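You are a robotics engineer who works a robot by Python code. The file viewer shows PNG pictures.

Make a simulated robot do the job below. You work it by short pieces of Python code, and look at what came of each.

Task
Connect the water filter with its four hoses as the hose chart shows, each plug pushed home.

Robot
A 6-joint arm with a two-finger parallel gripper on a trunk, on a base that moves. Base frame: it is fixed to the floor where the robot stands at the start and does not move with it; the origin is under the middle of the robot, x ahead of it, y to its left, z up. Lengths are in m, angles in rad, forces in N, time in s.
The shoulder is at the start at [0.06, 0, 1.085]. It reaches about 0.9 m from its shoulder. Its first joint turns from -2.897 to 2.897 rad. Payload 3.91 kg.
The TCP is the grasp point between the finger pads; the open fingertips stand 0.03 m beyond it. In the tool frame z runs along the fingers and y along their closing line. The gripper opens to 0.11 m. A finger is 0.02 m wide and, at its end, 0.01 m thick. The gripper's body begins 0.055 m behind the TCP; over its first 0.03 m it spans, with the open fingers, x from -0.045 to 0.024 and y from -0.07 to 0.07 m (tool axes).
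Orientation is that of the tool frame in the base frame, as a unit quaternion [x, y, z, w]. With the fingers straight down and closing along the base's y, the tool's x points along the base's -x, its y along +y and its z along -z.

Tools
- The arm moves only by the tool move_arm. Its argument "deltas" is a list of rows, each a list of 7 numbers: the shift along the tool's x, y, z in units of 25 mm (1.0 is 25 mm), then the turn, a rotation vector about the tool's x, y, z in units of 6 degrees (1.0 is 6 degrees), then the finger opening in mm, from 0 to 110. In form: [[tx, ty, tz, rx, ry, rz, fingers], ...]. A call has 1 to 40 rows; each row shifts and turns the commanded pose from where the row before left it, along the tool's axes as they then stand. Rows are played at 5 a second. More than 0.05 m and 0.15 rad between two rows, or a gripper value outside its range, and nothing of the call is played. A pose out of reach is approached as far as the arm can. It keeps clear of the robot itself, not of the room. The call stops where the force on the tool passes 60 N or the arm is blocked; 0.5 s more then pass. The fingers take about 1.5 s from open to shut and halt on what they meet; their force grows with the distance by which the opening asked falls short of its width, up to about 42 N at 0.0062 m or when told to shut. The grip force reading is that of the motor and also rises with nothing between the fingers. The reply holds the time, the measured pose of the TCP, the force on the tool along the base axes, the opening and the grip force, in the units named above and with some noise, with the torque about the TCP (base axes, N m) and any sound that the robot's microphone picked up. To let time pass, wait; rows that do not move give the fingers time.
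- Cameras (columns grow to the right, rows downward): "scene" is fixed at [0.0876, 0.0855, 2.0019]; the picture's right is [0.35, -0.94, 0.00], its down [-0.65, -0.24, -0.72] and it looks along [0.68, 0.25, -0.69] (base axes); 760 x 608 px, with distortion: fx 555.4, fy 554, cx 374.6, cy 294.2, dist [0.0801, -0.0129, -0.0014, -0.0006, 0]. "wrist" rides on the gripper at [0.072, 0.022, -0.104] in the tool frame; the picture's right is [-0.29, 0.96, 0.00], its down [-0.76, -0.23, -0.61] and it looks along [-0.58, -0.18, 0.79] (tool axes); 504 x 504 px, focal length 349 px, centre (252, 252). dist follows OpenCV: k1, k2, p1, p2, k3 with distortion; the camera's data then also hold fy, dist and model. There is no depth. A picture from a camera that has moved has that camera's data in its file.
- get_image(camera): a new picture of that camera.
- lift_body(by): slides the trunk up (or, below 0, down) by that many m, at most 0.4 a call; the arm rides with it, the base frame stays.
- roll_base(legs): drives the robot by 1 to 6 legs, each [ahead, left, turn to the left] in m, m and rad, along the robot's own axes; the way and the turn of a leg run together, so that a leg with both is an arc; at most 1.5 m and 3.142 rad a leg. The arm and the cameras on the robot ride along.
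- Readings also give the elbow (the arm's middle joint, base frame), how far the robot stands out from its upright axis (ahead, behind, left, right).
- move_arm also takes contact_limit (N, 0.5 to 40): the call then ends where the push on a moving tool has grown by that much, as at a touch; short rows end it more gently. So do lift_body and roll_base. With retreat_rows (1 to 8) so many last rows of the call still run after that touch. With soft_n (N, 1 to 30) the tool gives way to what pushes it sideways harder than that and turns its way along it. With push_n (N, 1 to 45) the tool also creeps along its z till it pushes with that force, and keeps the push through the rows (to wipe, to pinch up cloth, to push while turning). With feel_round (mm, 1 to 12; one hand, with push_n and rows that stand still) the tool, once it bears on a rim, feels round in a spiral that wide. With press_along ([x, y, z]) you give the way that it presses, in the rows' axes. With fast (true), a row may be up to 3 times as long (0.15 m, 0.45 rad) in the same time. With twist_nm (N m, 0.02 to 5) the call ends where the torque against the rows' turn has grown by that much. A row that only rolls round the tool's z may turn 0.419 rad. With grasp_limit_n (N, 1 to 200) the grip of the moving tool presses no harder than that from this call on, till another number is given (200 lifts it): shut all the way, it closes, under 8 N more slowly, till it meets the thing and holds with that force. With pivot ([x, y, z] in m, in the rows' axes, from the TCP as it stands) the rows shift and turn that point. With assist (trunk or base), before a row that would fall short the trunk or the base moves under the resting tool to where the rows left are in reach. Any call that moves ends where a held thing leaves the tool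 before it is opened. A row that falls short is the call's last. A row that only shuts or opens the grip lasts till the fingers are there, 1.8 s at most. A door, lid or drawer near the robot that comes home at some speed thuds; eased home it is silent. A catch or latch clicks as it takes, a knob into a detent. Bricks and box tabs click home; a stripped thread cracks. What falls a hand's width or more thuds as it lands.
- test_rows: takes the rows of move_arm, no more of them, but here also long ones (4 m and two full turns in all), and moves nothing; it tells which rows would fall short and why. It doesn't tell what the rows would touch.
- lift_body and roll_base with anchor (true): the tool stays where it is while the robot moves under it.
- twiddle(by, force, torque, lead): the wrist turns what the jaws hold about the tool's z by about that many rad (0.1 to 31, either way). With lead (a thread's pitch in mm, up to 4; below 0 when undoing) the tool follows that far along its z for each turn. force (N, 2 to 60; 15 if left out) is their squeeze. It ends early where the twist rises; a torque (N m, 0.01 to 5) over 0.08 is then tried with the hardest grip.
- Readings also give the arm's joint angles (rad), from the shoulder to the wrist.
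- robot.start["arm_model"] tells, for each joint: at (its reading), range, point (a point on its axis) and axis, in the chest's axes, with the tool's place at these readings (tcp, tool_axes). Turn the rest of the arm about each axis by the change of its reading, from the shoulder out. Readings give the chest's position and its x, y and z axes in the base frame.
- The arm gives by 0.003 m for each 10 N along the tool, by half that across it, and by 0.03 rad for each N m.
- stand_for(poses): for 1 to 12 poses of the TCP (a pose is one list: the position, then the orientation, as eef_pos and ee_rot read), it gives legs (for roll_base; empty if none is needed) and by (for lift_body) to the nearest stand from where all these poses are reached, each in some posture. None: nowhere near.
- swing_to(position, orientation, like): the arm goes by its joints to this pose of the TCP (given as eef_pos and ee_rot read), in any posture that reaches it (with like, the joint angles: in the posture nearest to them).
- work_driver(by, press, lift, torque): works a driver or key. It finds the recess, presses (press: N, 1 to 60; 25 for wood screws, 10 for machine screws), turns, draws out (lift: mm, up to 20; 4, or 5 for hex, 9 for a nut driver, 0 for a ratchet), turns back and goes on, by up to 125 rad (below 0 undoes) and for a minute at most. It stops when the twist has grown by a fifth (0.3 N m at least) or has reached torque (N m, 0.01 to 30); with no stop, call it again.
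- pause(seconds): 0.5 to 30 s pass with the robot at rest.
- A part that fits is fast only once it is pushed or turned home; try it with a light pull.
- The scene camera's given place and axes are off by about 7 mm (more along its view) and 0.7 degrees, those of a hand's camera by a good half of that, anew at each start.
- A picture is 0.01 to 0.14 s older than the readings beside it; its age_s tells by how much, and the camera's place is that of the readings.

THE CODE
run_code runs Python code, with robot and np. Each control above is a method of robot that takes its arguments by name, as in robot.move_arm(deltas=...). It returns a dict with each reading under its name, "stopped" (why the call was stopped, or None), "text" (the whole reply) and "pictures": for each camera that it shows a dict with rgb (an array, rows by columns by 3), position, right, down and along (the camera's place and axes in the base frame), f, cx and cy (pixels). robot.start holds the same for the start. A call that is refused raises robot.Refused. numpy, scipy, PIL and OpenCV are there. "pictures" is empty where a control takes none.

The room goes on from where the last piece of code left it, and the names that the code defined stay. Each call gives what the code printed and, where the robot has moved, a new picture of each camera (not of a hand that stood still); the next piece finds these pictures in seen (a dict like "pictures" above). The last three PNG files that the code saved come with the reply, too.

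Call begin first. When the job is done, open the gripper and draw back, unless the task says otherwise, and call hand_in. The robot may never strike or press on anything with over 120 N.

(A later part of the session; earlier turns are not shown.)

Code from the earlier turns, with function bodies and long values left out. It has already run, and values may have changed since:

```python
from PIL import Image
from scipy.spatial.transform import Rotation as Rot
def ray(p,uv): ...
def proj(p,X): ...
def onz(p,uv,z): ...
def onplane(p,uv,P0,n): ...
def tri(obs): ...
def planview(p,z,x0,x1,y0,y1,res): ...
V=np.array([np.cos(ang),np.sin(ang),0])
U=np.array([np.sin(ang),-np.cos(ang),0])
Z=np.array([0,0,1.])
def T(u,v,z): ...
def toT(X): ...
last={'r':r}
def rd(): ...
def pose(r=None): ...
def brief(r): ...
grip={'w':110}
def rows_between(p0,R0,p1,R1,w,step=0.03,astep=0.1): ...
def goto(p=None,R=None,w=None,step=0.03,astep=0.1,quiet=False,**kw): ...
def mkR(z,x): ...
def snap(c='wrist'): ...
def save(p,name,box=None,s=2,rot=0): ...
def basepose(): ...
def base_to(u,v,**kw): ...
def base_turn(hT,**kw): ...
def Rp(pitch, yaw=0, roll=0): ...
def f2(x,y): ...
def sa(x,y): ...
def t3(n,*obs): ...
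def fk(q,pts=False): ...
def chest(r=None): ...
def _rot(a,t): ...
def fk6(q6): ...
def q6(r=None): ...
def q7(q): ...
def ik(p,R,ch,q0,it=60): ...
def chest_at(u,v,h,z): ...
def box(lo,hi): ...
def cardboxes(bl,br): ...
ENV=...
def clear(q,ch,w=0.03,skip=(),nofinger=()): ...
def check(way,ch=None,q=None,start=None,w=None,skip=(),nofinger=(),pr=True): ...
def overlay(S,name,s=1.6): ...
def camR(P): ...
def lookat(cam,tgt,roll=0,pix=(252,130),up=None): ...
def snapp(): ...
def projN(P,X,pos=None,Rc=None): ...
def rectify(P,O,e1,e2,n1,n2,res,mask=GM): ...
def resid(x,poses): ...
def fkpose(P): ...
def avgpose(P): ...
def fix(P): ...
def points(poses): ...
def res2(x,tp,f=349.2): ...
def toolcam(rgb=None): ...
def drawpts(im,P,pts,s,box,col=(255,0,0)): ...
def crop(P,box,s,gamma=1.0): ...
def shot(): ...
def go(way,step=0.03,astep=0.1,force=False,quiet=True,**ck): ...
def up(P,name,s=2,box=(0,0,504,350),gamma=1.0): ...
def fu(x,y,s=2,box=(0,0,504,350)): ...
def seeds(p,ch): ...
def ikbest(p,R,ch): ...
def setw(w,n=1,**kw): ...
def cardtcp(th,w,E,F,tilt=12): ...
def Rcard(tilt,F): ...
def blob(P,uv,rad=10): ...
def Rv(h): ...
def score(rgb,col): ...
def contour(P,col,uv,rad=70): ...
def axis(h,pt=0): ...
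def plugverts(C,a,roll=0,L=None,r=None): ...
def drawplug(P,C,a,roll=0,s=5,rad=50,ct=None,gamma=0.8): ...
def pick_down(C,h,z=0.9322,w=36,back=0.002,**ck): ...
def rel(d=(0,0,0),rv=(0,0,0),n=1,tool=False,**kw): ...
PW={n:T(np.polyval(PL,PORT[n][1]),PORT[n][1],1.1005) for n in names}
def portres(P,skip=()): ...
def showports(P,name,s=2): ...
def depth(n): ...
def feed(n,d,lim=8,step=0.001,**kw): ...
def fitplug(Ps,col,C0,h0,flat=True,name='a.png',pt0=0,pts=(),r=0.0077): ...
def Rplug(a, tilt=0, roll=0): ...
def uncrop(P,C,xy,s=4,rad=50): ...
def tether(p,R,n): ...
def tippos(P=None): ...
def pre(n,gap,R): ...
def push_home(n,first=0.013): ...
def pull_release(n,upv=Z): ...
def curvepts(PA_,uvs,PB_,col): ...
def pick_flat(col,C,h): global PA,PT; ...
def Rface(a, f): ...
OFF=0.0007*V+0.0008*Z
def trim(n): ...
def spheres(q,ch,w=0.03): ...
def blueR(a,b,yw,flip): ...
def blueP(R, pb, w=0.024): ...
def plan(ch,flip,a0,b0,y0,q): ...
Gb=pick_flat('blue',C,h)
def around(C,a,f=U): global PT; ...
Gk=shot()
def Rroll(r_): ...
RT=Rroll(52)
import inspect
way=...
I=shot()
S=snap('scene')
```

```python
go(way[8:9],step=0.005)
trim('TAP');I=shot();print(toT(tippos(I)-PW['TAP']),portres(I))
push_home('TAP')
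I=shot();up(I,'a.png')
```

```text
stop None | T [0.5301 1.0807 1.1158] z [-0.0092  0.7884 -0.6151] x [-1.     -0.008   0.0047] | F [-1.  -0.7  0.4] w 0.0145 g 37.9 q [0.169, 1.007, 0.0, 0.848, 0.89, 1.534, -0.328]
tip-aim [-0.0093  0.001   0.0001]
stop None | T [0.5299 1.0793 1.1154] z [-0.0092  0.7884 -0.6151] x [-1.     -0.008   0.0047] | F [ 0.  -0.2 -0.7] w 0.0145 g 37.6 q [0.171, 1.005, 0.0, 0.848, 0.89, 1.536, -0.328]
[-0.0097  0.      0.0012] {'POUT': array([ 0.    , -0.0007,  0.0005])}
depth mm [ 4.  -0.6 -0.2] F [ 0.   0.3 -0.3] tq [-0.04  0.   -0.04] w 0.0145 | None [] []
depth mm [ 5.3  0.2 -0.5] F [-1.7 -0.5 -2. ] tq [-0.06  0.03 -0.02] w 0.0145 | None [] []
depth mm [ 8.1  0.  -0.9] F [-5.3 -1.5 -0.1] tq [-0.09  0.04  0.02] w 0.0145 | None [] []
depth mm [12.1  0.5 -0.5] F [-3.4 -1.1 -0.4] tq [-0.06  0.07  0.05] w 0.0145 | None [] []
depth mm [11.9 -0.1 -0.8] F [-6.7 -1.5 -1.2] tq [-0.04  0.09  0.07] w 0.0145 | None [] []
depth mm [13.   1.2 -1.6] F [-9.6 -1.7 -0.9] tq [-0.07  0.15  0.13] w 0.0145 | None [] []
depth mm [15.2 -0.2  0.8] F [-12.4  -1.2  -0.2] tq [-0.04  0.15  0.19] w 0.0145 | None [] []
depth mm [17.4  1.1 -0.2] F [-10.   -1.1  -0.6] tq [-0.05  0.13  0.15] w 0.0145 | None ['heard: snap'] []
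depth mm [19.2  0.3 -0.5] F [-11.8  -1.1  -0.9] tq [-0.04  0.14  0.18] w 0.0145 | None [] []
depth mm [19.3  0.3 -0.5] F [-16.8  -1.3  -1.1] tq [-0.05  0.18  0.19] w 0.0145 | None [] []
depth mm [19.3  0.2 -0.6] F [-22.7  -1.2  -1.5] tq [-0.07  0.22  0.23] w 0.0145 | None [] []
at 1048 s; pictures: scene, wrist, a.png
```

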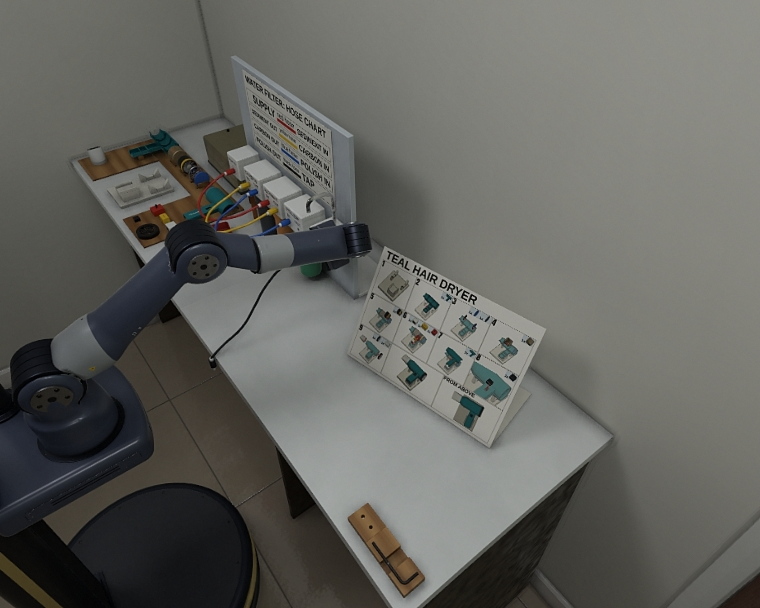

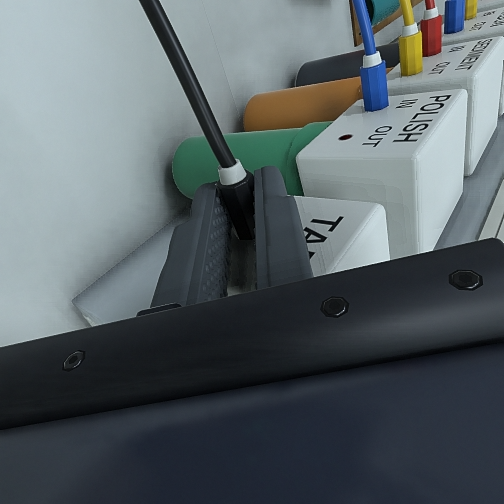

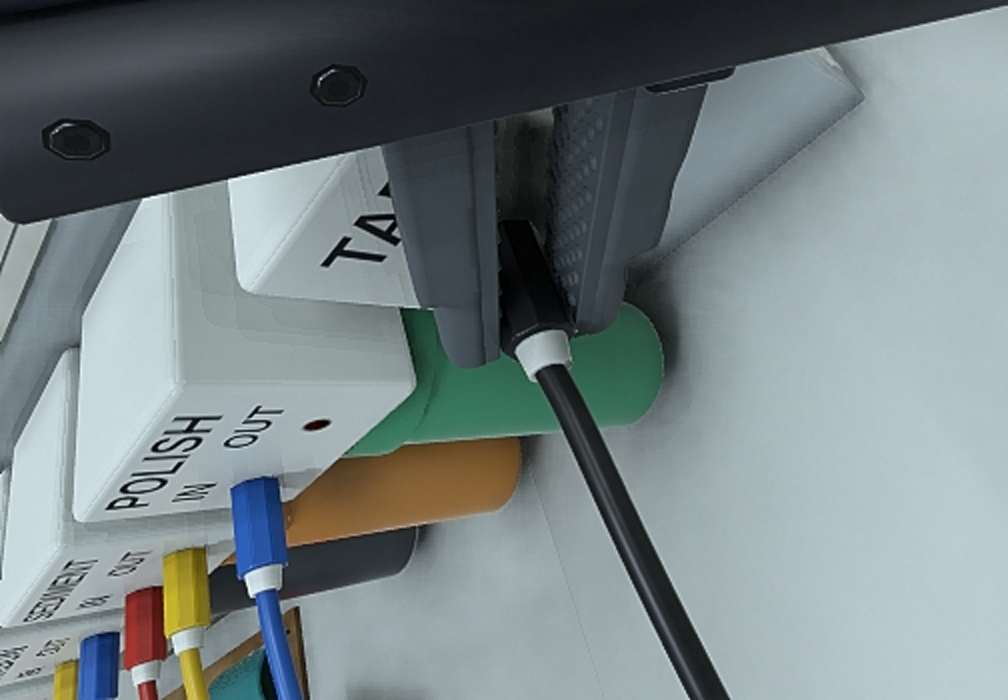

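```python
pull_release('TAP',upv=-RT[:,2])
I=shot();up(I,'a.png')
S=snap('scene');Image.fromarray(crop(S,(150,200,350,420),5)).save('s.png')
```

```text
depth mm [19.3  0.2 -0.5] F [-3.5 -1.1 -0.2] tq [0.01 0.03 0.05] w 0.0145 | None [] []
depth mm [19.3  0.2 -0.5] F [-2.1 -1.5 -0.7] tq [-0.02  0.03 -0.01] w 0.0145 | None [] []
depth mm [19.3  0.1 -0.4] F [ 0.7 -0.8 -0.5] tq [-0.03 -0.02 -0.01] w 0.0145 | None [] []
depth mm [19.3  0.  -0.4] F [ 5.   0.1 -3.7] tq [-0.06 -0.02 -0.1 ] w 0.0145 | None [] []
depth mm [19.3  0.1 -0.4] F [ 1.3 -0.5 -1.2] tq [-0.04 -0.03 -0.06] w 0.0145 | None [] []
stop None | T [0.5572 1.0794 1.115 ] z [-0.0084  0.7882 -0.6153] x [-1.     -0.0063  0.0056] | F [ 0.5 -0.2 -0.2] w 0.0325 g 0.1 q [0.164, 1.091, 0.0, 0.686, 0.89, 1.578, -0.262]
stop None | T [0.5576 1.0356 1.1486] z [-0.0084  0.7882 -0.6153] x [-1.     -0.0063  0.0056] | F [ 0.3 -0.9 -1.4] w 0.0325 g 0.1 q [0.23, 1.093, 0.0, 0.578, 0.881, 1.696, -0.22]
at 1057 s; pictures: scene, wrist, a.png, s.png
```

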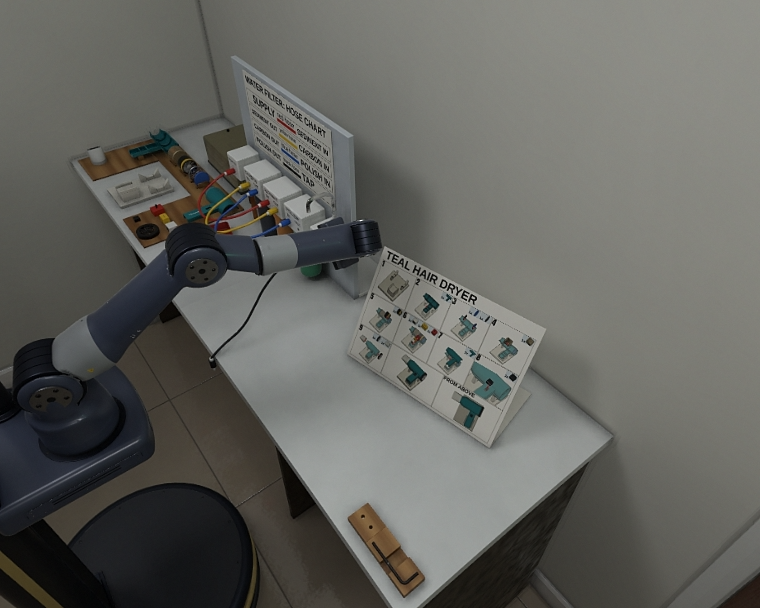

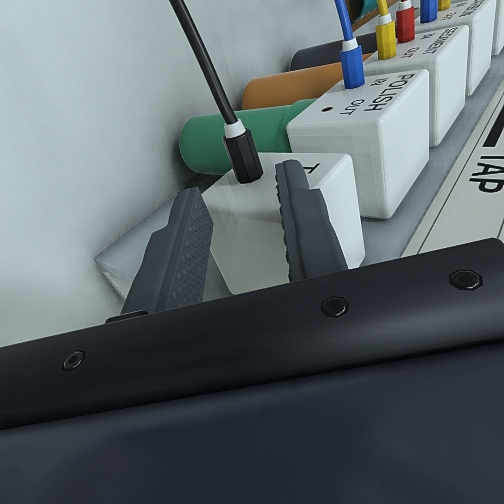

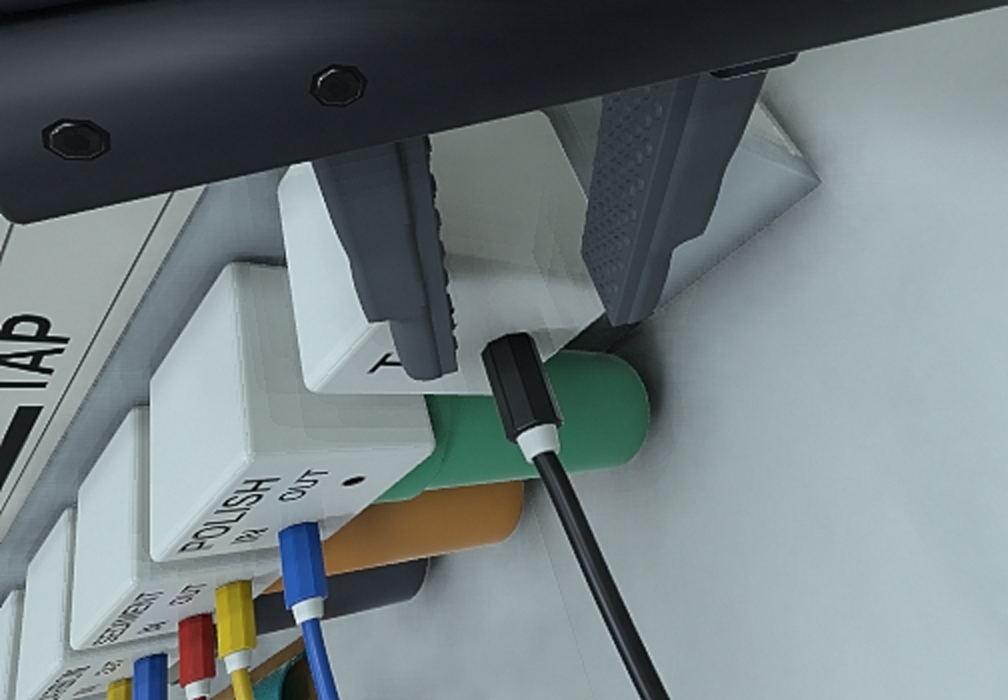

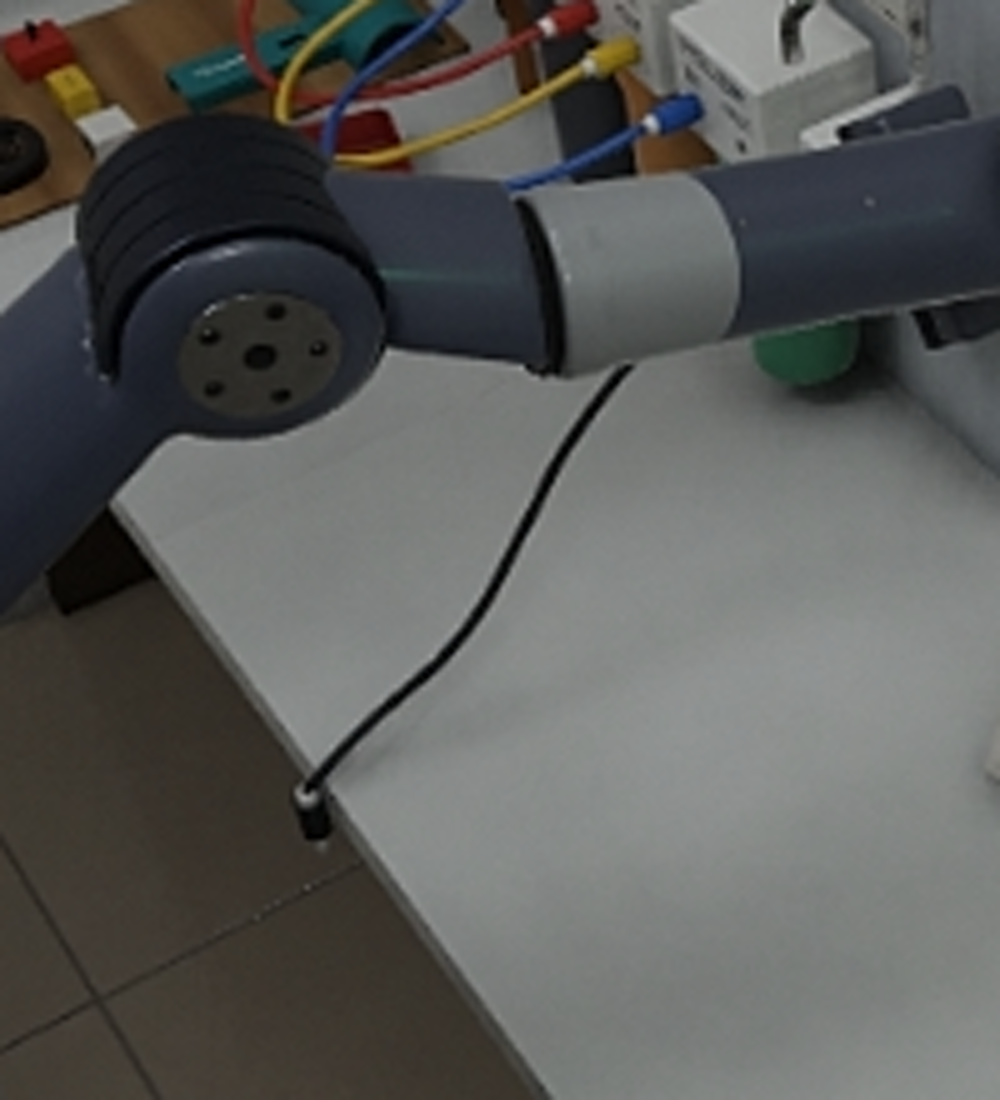

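```python
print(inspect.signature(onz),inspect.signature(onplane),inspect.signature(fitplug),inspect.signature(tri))
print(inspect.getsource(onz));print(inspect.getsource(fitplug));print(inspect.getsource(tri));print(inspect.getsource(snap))
go([(T(0.45,1.02,1.17),RT),(T(0.33,1.02,1.20),Rv(10))],step=0.02,astep=0.07)
S=snap('scene');Image.fromarray(crop(S,(150,200,350,420),5)).save('s.png')
```

```text
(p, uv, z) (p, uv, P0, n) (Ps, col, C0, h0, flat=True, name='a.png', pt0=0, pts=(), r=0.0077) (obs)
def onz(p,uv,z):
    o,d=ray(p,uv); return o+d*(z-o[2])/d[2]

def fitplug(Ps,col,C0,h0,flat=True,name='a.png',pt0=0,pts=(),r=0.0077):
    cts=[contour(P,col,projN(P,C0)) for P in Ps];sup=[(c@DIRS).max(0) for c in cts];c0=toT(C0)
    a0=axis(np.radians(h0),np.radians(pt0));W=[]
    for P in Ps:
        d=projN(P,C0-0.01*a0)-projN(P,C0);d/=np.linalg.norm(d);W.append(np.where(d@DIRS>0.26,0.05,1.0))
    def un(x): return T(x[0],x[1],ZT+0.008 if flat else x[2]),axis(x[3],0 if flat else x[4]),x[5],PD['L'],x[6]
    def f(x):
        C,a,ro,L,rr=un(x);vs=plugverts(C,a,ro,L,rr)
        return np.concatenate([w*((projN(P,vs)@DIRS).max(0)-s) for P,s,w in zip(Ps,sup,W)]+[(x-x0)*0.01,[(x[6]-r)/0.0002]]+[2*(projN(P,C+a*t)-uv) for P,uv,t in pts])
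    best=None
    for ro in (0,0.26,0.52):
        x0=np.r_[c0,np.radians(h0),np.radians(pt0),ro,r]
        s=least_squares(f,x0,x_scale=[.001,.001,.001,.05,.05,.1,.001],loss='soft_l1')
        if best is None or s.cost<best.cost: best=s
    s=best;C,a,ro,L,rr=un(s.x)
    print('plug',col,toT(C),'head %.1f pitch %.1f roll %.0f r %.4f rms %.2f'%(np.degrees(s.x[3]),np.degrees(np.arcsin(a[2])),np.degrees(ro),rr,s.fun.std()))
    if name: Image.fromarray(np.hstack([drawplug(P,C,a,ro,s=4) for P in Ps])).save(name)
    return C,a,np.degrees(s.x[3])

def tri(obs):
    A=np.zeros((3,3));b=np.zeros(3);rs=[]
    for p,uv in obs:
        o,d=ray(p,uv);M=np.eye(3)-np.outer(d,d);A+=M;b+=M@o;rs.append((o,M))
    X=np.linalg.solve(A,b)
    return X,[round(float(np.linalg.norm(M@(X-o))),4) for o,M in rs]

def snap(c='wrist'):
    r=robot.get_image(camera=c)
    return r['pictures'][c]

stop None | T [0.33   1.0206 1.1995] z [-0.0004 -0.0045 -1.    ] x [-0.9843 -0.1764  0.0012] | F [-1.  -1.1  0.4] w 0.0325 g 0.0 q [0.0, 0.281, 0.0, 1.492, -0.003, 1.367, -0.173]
at 1062 s; pictures: scene, wrist, s.png
```

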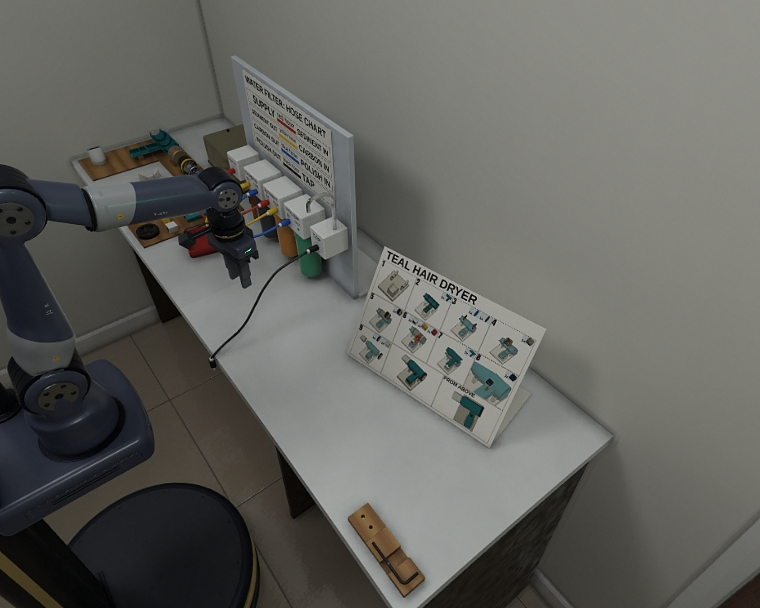

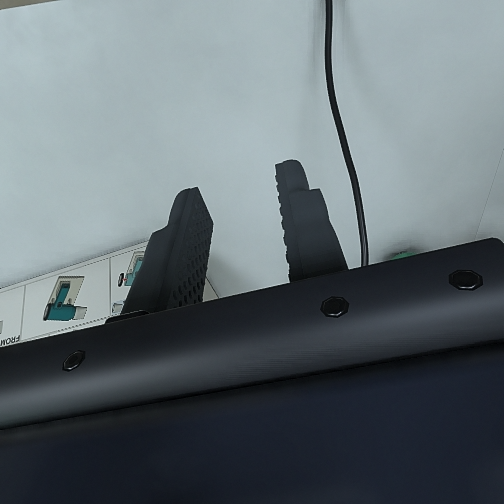

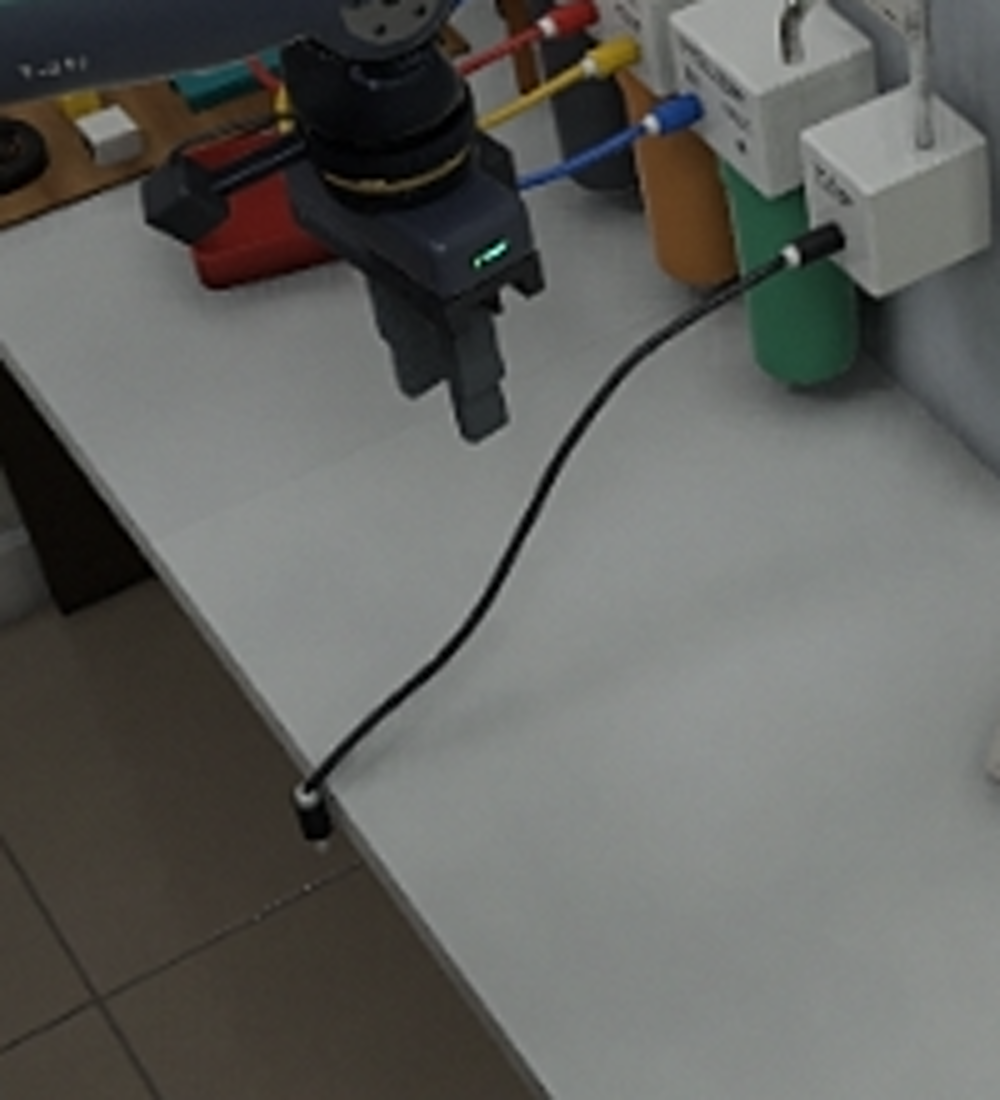

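```python
I=shot()
print(toT(onz(S,(213,364),0.878)),toT(onz(I,(328,1),0.915)))
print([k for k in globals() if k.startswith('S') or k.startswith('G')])
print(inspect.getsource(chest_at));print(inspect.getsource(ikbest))
```

```text
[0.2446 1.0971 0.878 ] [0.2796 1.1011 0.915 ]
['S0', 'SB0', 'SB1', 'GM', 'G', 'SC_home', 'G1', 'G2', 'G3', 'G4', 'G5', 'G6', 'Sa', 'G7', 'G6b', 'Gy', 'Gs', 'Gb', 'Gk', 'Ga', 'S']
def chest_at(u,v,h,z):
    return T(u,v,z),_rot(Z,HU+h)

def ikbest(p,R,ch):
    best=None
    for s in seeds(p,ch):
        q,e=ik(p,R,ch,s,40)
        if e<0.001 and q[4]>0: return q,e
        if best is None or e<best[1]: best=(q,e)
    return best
at 1063 s; pictures: scene, wrist
```

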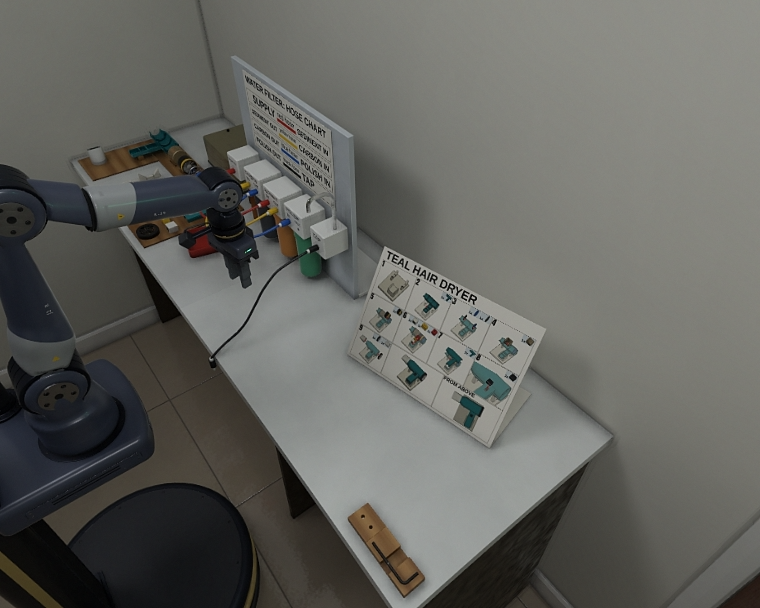

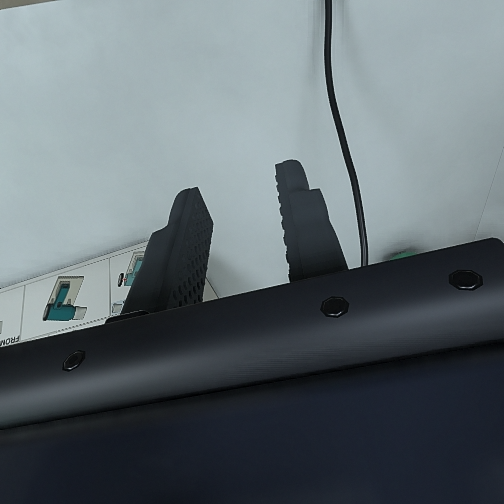

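```python
v=1.10
base_to(-0.32,v-0.32)
C=T(0.234,v,0.878);Rq=Rface(-Z,U)
way=[(T(0.18,v-0.11,1.12),Rv(80)),(T(0.16,v-0.035,1.02),Rplug(axis(np.radians(175),np.radians(-30)))),(C-Rq[:,2]*0.10,Rq)]
print(toT(pose()[0]));print(check(way))
```

```text
base [-0.32   0.775 -0.003] None
[0.1388 0.773  1.2013]
  -> [0.18 0.99 1.12] err 0.0000 dq 0.04 q5min 1.24 [-0.46  0.6   1.3  -0.    1.24 -0.93] {}
  -> [0.16  1.065 1.02 ] err 0.0000 dq 0.04 q5min 0.60 [-0.76  0.69  1.62 -0.73  0.6  -1.73] {}
  -> [0.134 1.1   0.878] err 0.0000 dq 0.19 q5min 0.56 [-1.05  1.46  1.53 -2.09  1.5  -0.13] {}
(True, array([-1.0503,  1.4631,  1.5333, -2.0857,  1.4978, -0.1277]))
at 1065 s; pictures: scene, wrist
```

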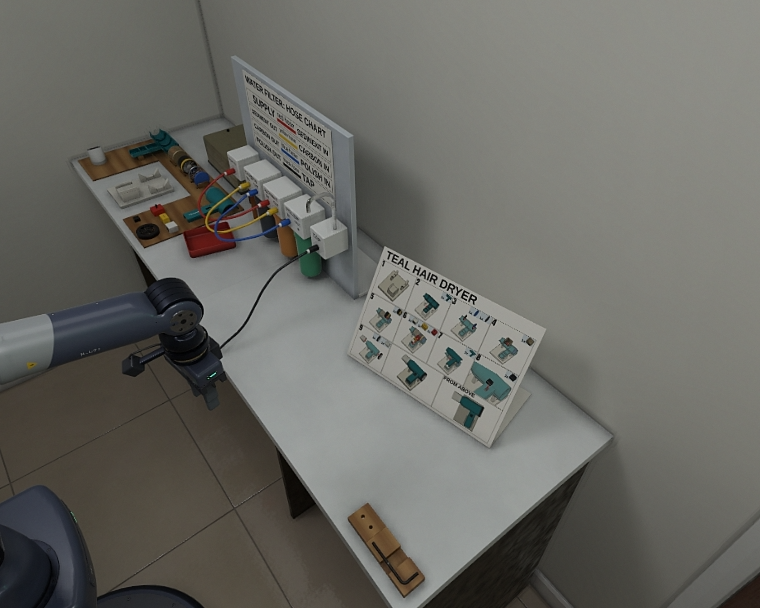

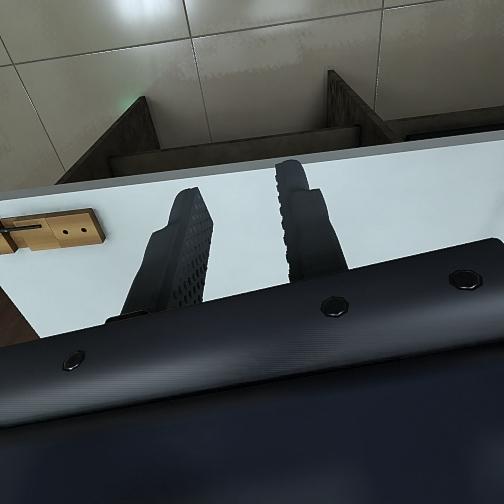

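```python
grip['w']=36
go(way,step=0.02,astep=0.06)
K1=shot()
Rq2=Rot.from_rotvec(Z*np.radians(-40)).as_matrix()@Rq
go([(C-Rq2[:,2]*0.10,Rq2)],step=0.015,astep=0.05)
K2=shot()
for P,n in((K1,'a.png'),(K2,'b.png')):
    uv=projN(P,C);print(uv)
    x0,y0=int(uv[0])-70,int(uv[1])-70
    Image.fromarray(crop(P,(x0,y0,x0+140,y0+140),7,0.6)).save(n);print(x0,y0)
```

```text
stop None | T [0.1335 1.0989 0.8774] z [1.     0.0043 0.0043] x [-0.0043  0.0046  1.    ] | F [-0.1 -0.4 -0.5] w 0.0363 g 0.2 q [-1.049, 1.461, 0.0, 1.55, -2.091, 1.51, -0.117]
stop None | T [0.1571 1.1646 0.8779] z [ 0.7674 -0.6412 -0.0068] x [ 0.0085 -0.0005  1.    ] | F [-0.6 -0.2 -0.4] w 0.0363 g 0.0 q [-1.11, 1.663, 0.0, 0.702, -1.395, 1.733, -0.764]
[242.2153 136.6754]
172 66
[243.3373 136.8404]
173 66
at 1084 s; pictures: scene, wrist, a.png, b.png
```

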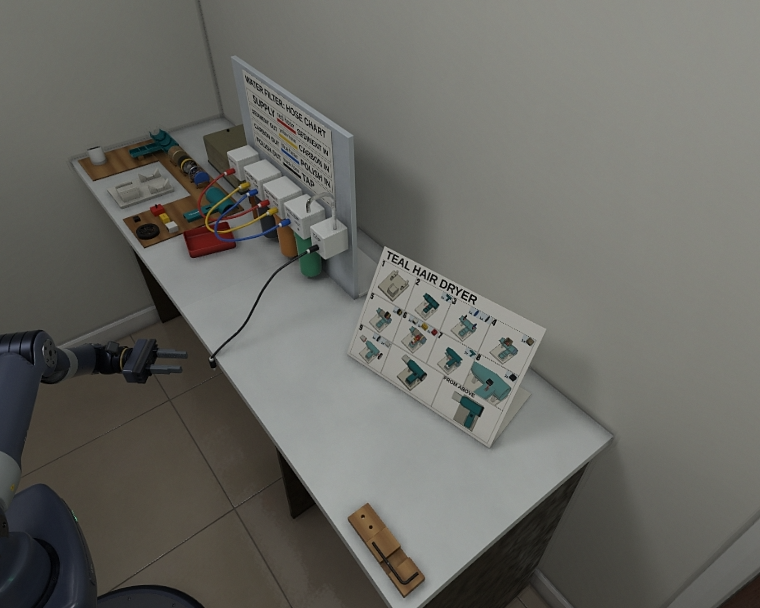

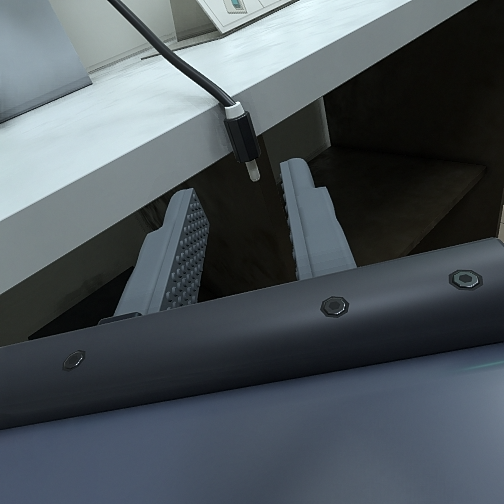

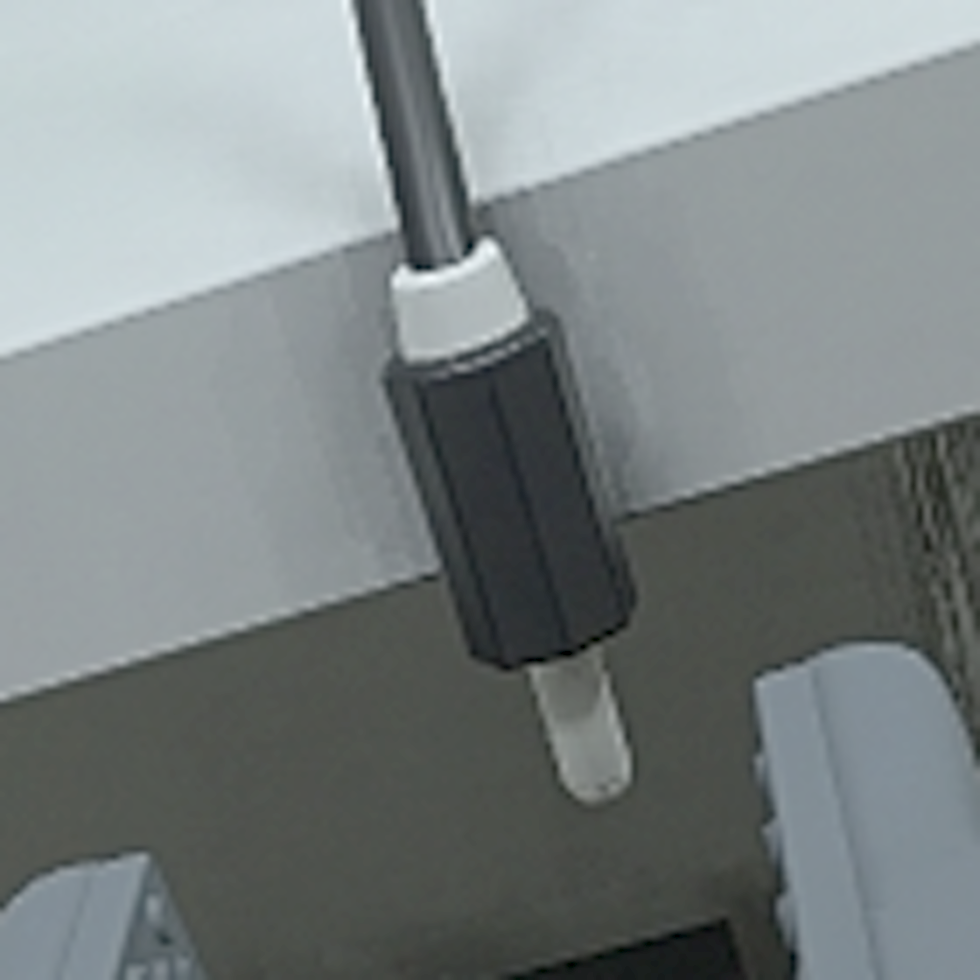

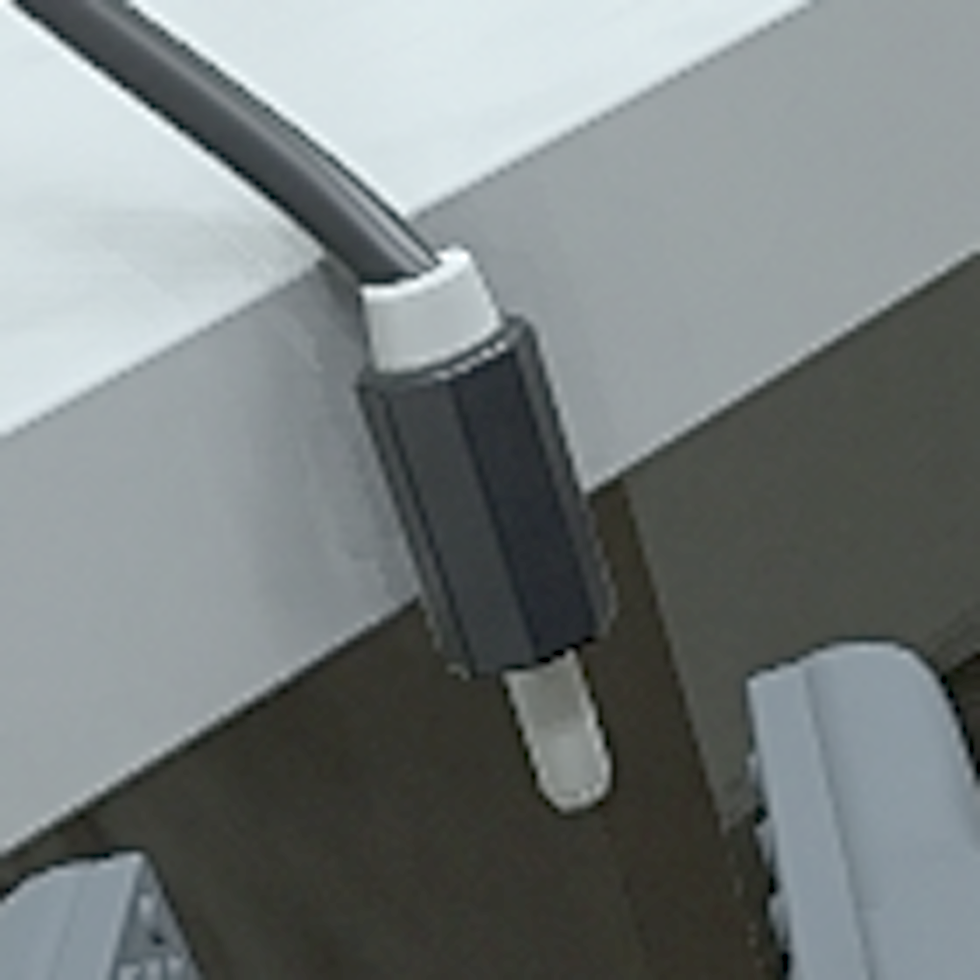

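```python
f1=lambda x,y:np.array([x,y])/7-0.5+[172,66]
f2=lambda x,y:np.array([x,y])/7-0.5+[173,66]
A=t3('collar',(K1,f1(444,257)),(K2,f2(415,269)))
B=t3('ball',(K1,f1(595,766)),(K2,f2(574,775)))
aT=(B-A)/np.linalg.norm(B-A);print(np.linalg.norm(B-A),aT)
CT=A+(B-A)*19/45;print(CT)
C=T(*CT);a=aT[0]*U+aT[1]*V+aT[2]*Z
Image.fromarray(np.hstack([drawplug(P,C,a,0,s=5) for P in (K1,K2)])).save('a.png')
```

```text
collar [0.2375 1.0985 0.8968] [0.0001, 0.0001]
ball [0.237  1.099  0.8506] [0.0001, 0.0001]
0.0461354562628798 [-0.0102  0.0121 -0.9999]
[0.2373 1.0987 0.8773]
at 1084 s; pictures: a.png
```

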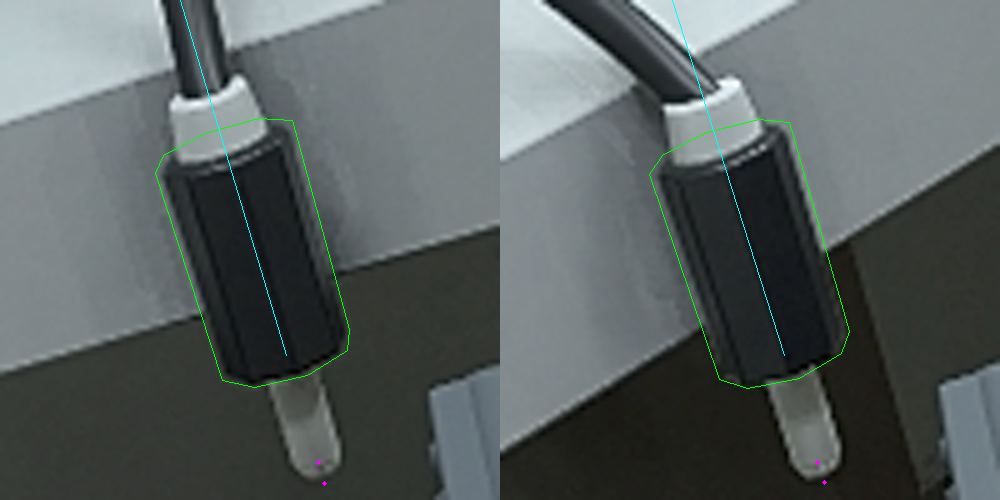

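```python
G=around(C-0.001*U,a)
brief(last['r'])
```

```text
stop None | T [0.1352 1.0977 0.8819] z [ 1.     -0.0046 -0.0059] x [ 0.0059 -0.0101  0.9999] | F [ 0.1 -0.7 -0.1] w 0.0363 g 0.0 q [-1.047, 1.445, 0.0, 1.56, -2.086, 1.497, -0.108]
stop None | T [0.1904 1.1002 0.8791] z [ 0.9999  0.0012 -0.0108] x [ 0.0108 -0.0116  0.9999] | F [-0.  -0.4  1. ] w 0.0363 g 0.0 q [-0.932, 1.454, 0.0, 1.464, -2.197, 1.426, -0.168]
stop None | T [0.2123 1.099  0.881 ] z [ 0.9999  0.0044 -0.0129] x [ 0.013  -0.0139  0.9998] | F [ 0.2 -0.7 -0.5] w 0.0363 g 0.0 q [-0.887, 1.457, 0.0, 1.424, -2.239, 1.396, -0.188]
[-0.0029 -0.0007  0.0247] [-1.      0.0001  0.0023]
stop None | T [0.2122 1.099  0.881 ] z [ 0.9999  0.003  -0.0125] x [ 0.0125 -0.0125  0.9998] | F [ 1.  -0.4 -0.2] w 0.0363 g 0.0 q [-0.887, 1.457, 0.0, 1.424, -2.239, 1.396, -0.188]
at 1091 s; pictures: scene, wrist, a.png
```

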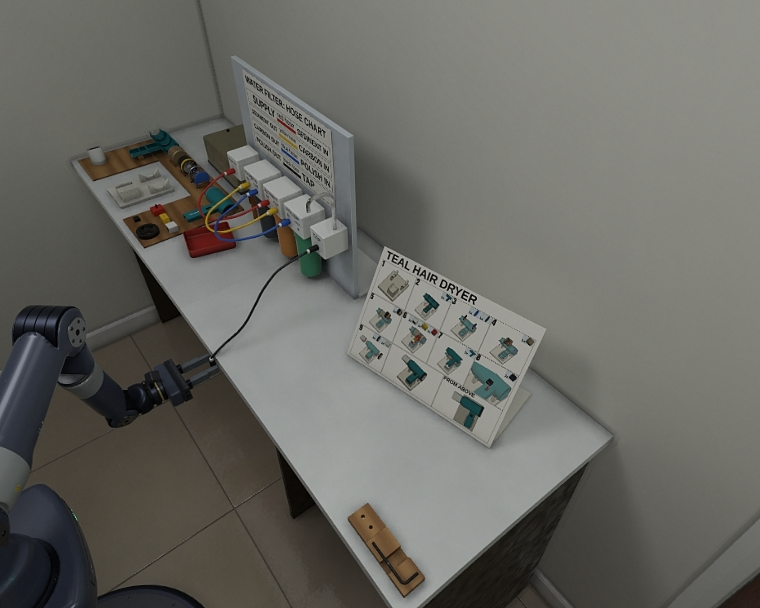

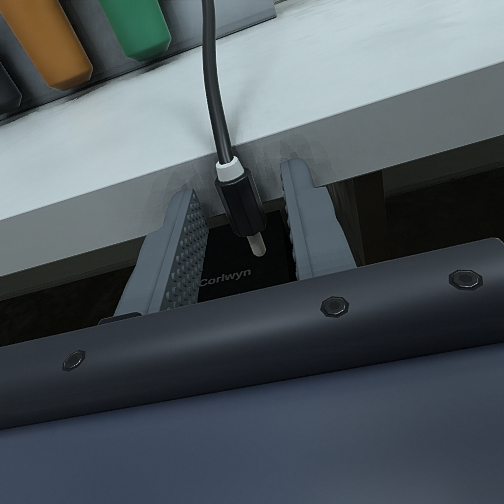

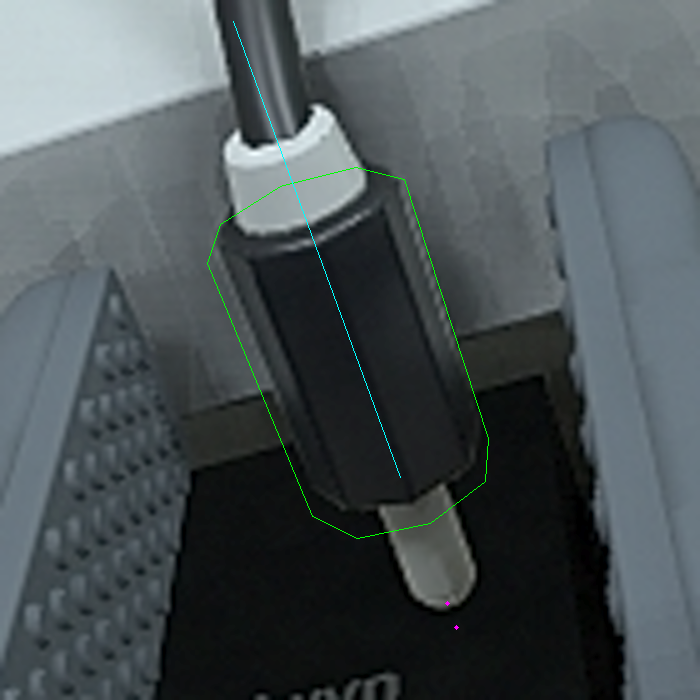

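```python
rel(0.0022*U-0.0007*Z,n=2,contact_limit=3)
G=shot();p,R=G['tp'];print(R.T@(C-p))
for w in (26,22,18,14): setw(w,1)
setw(0,2)
G2k=shot();p,R=G2k['tp'];print(R.T@(C-p))
box=(190,140,300,280)
Image.fromarray(np.hstack([crop(P,box,5,0.6) for P in (G2k,Gk,Gb)])).save('a.png')
```

```text
stop None | T [0.214  1.0983 0.8785] z [ 0.9999  0.0057 -0.0117] x [ 0.0118 -0.0098  0.9999] | F [-0.2 -0.7 -0.6] w 0.0363 g 0.0 q [-0.881, 1.461, 0.0, 1.419, -2.243, 1.393, -0.19]
[-0.0024 -0.0008  0.0235]
stop None | T [0.214  1.0983 0.8788] z [ 0.9999  0.0013 -0.0143] x [ 0.0143 -0.0135  0.9998] | F [-0.  -0.4 -0.6] w 0.0264 g 0.0 q [-0.881, 1.459, 0.0, 1.419, -2.243, 1.391, -0.192]
stop None | T [0.214  1.0985 0.8788] z [ 0.9999  0.0071 -0.0082] x [ 0.0084 -0.0182  0.9998] | F [-0.8  1.3  0.4] w 0.0224 g 0.0 q [-0.881, 1.461, 0.0, 1.417, -2.244, 1.396, -0.185]
stop None | T [0.214  1.0985 0.879 ] z [ 1.      0.0026 -0.0092] x [ 0.0093 -0.0164  0.9998] | F [ 0.6  0.7 -0.4] w 0.0181 g 0.1 q [-0.881, 1.461, 0.0, 1.417, -2.244, 1.396, -0.187]
stop None | T [0.214  1.0987 0.8783] z [ 0.9999  0.0057 -0.0106] x [ 0.0107 -0.016   0.9998] | F [-0.2  0.6 -0.1] w 0.0152 g 10.5 q [-0.881, 1.463, 0.0, 1.415, -2.243, 1.395, -0.188]
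stop None | T [0.2136 1.0979 0.8792] z [ 0.9999  0.0026 -0.0112] x [ 0.0112 -0.0129  0.9999] | F [ 0.   0.1 -0.1] w 0.0146 g 39.6 q [-0.881, 1.461, 0.0, 1.419, -2.243, 1.395, -0.188]
[-0.0021 -0.0011  0.0239]
at 1096 s; pictures: scene, wrist, a.png
```

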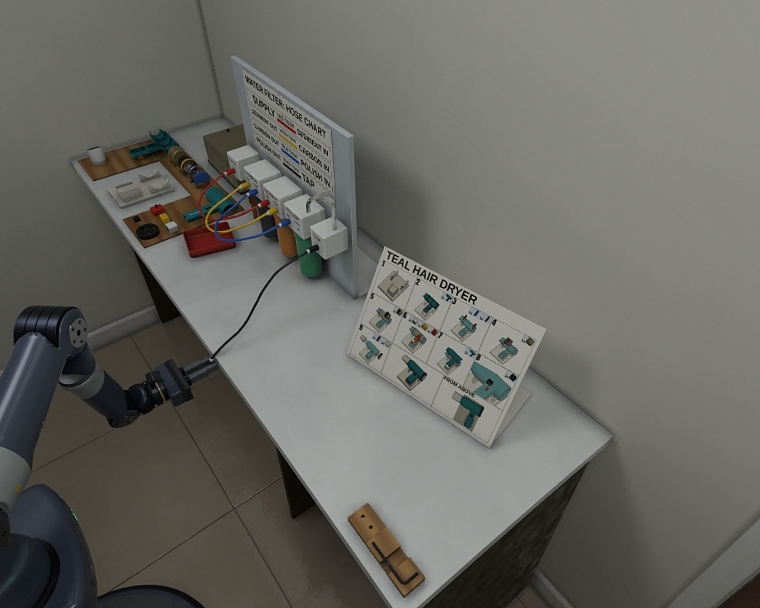

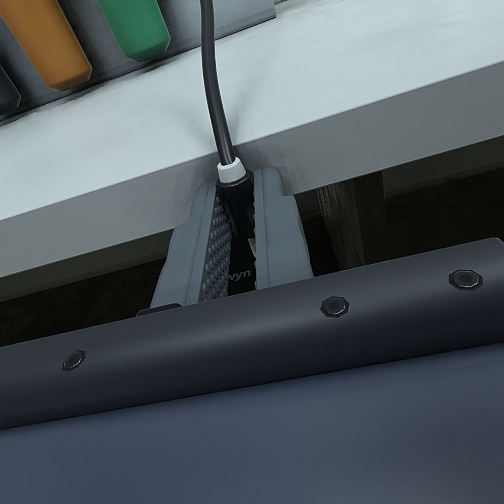

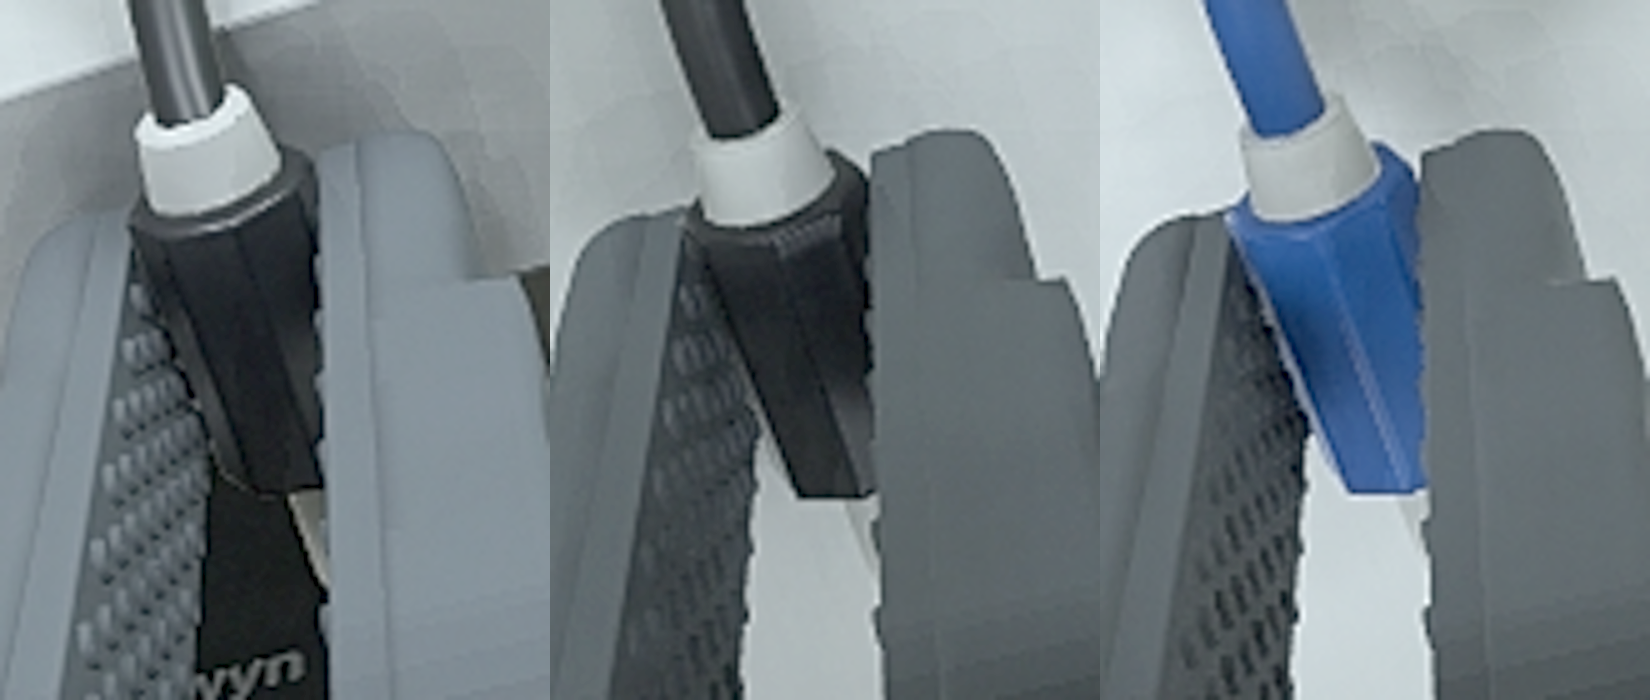

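```python
PT=np.array([-0.002,0,0.0240]);v=1.099
way=[(T(0.20,v,0.93),Rface(axis(np.pi,np.radians(-80)),U)),(T(0.22,v,1.00),Rplug(axis(np.radians(175),np.radians(-40)))),(T(0.24,v+.01,1.07),Rv(165)),(T(0.26,v+.02,1.12),Rv(125))]
print(tether(*pose(),'TAP'),[round(tether(p,R,'TAP'),3) for p,R in way])
go(way,step=0.012,astep=0.06,nofinger=('table',))
S=snap('scene');Image.fromarray(crop(S,(150,150,400,420),4)).save('s.png')
```

```text
0.3633987778178016 [np.float64(0.349), np.float64(0.309), np.float64(0.287), np.float64(0.269)]
stop None | T [0.2601 1.1191 1.1213] z [-0.0004 -0.002  -1.    ] x [ 0.574  -0.8189  0.0014] | F [0.3 0.2 0.5] w 0.0145 g 40.0 q [-0.585, 0.981, 0.0, 0.635, 0.0, 1.527, -1.595]
at 1106 s; pictures: scene, wrist, s.png
```

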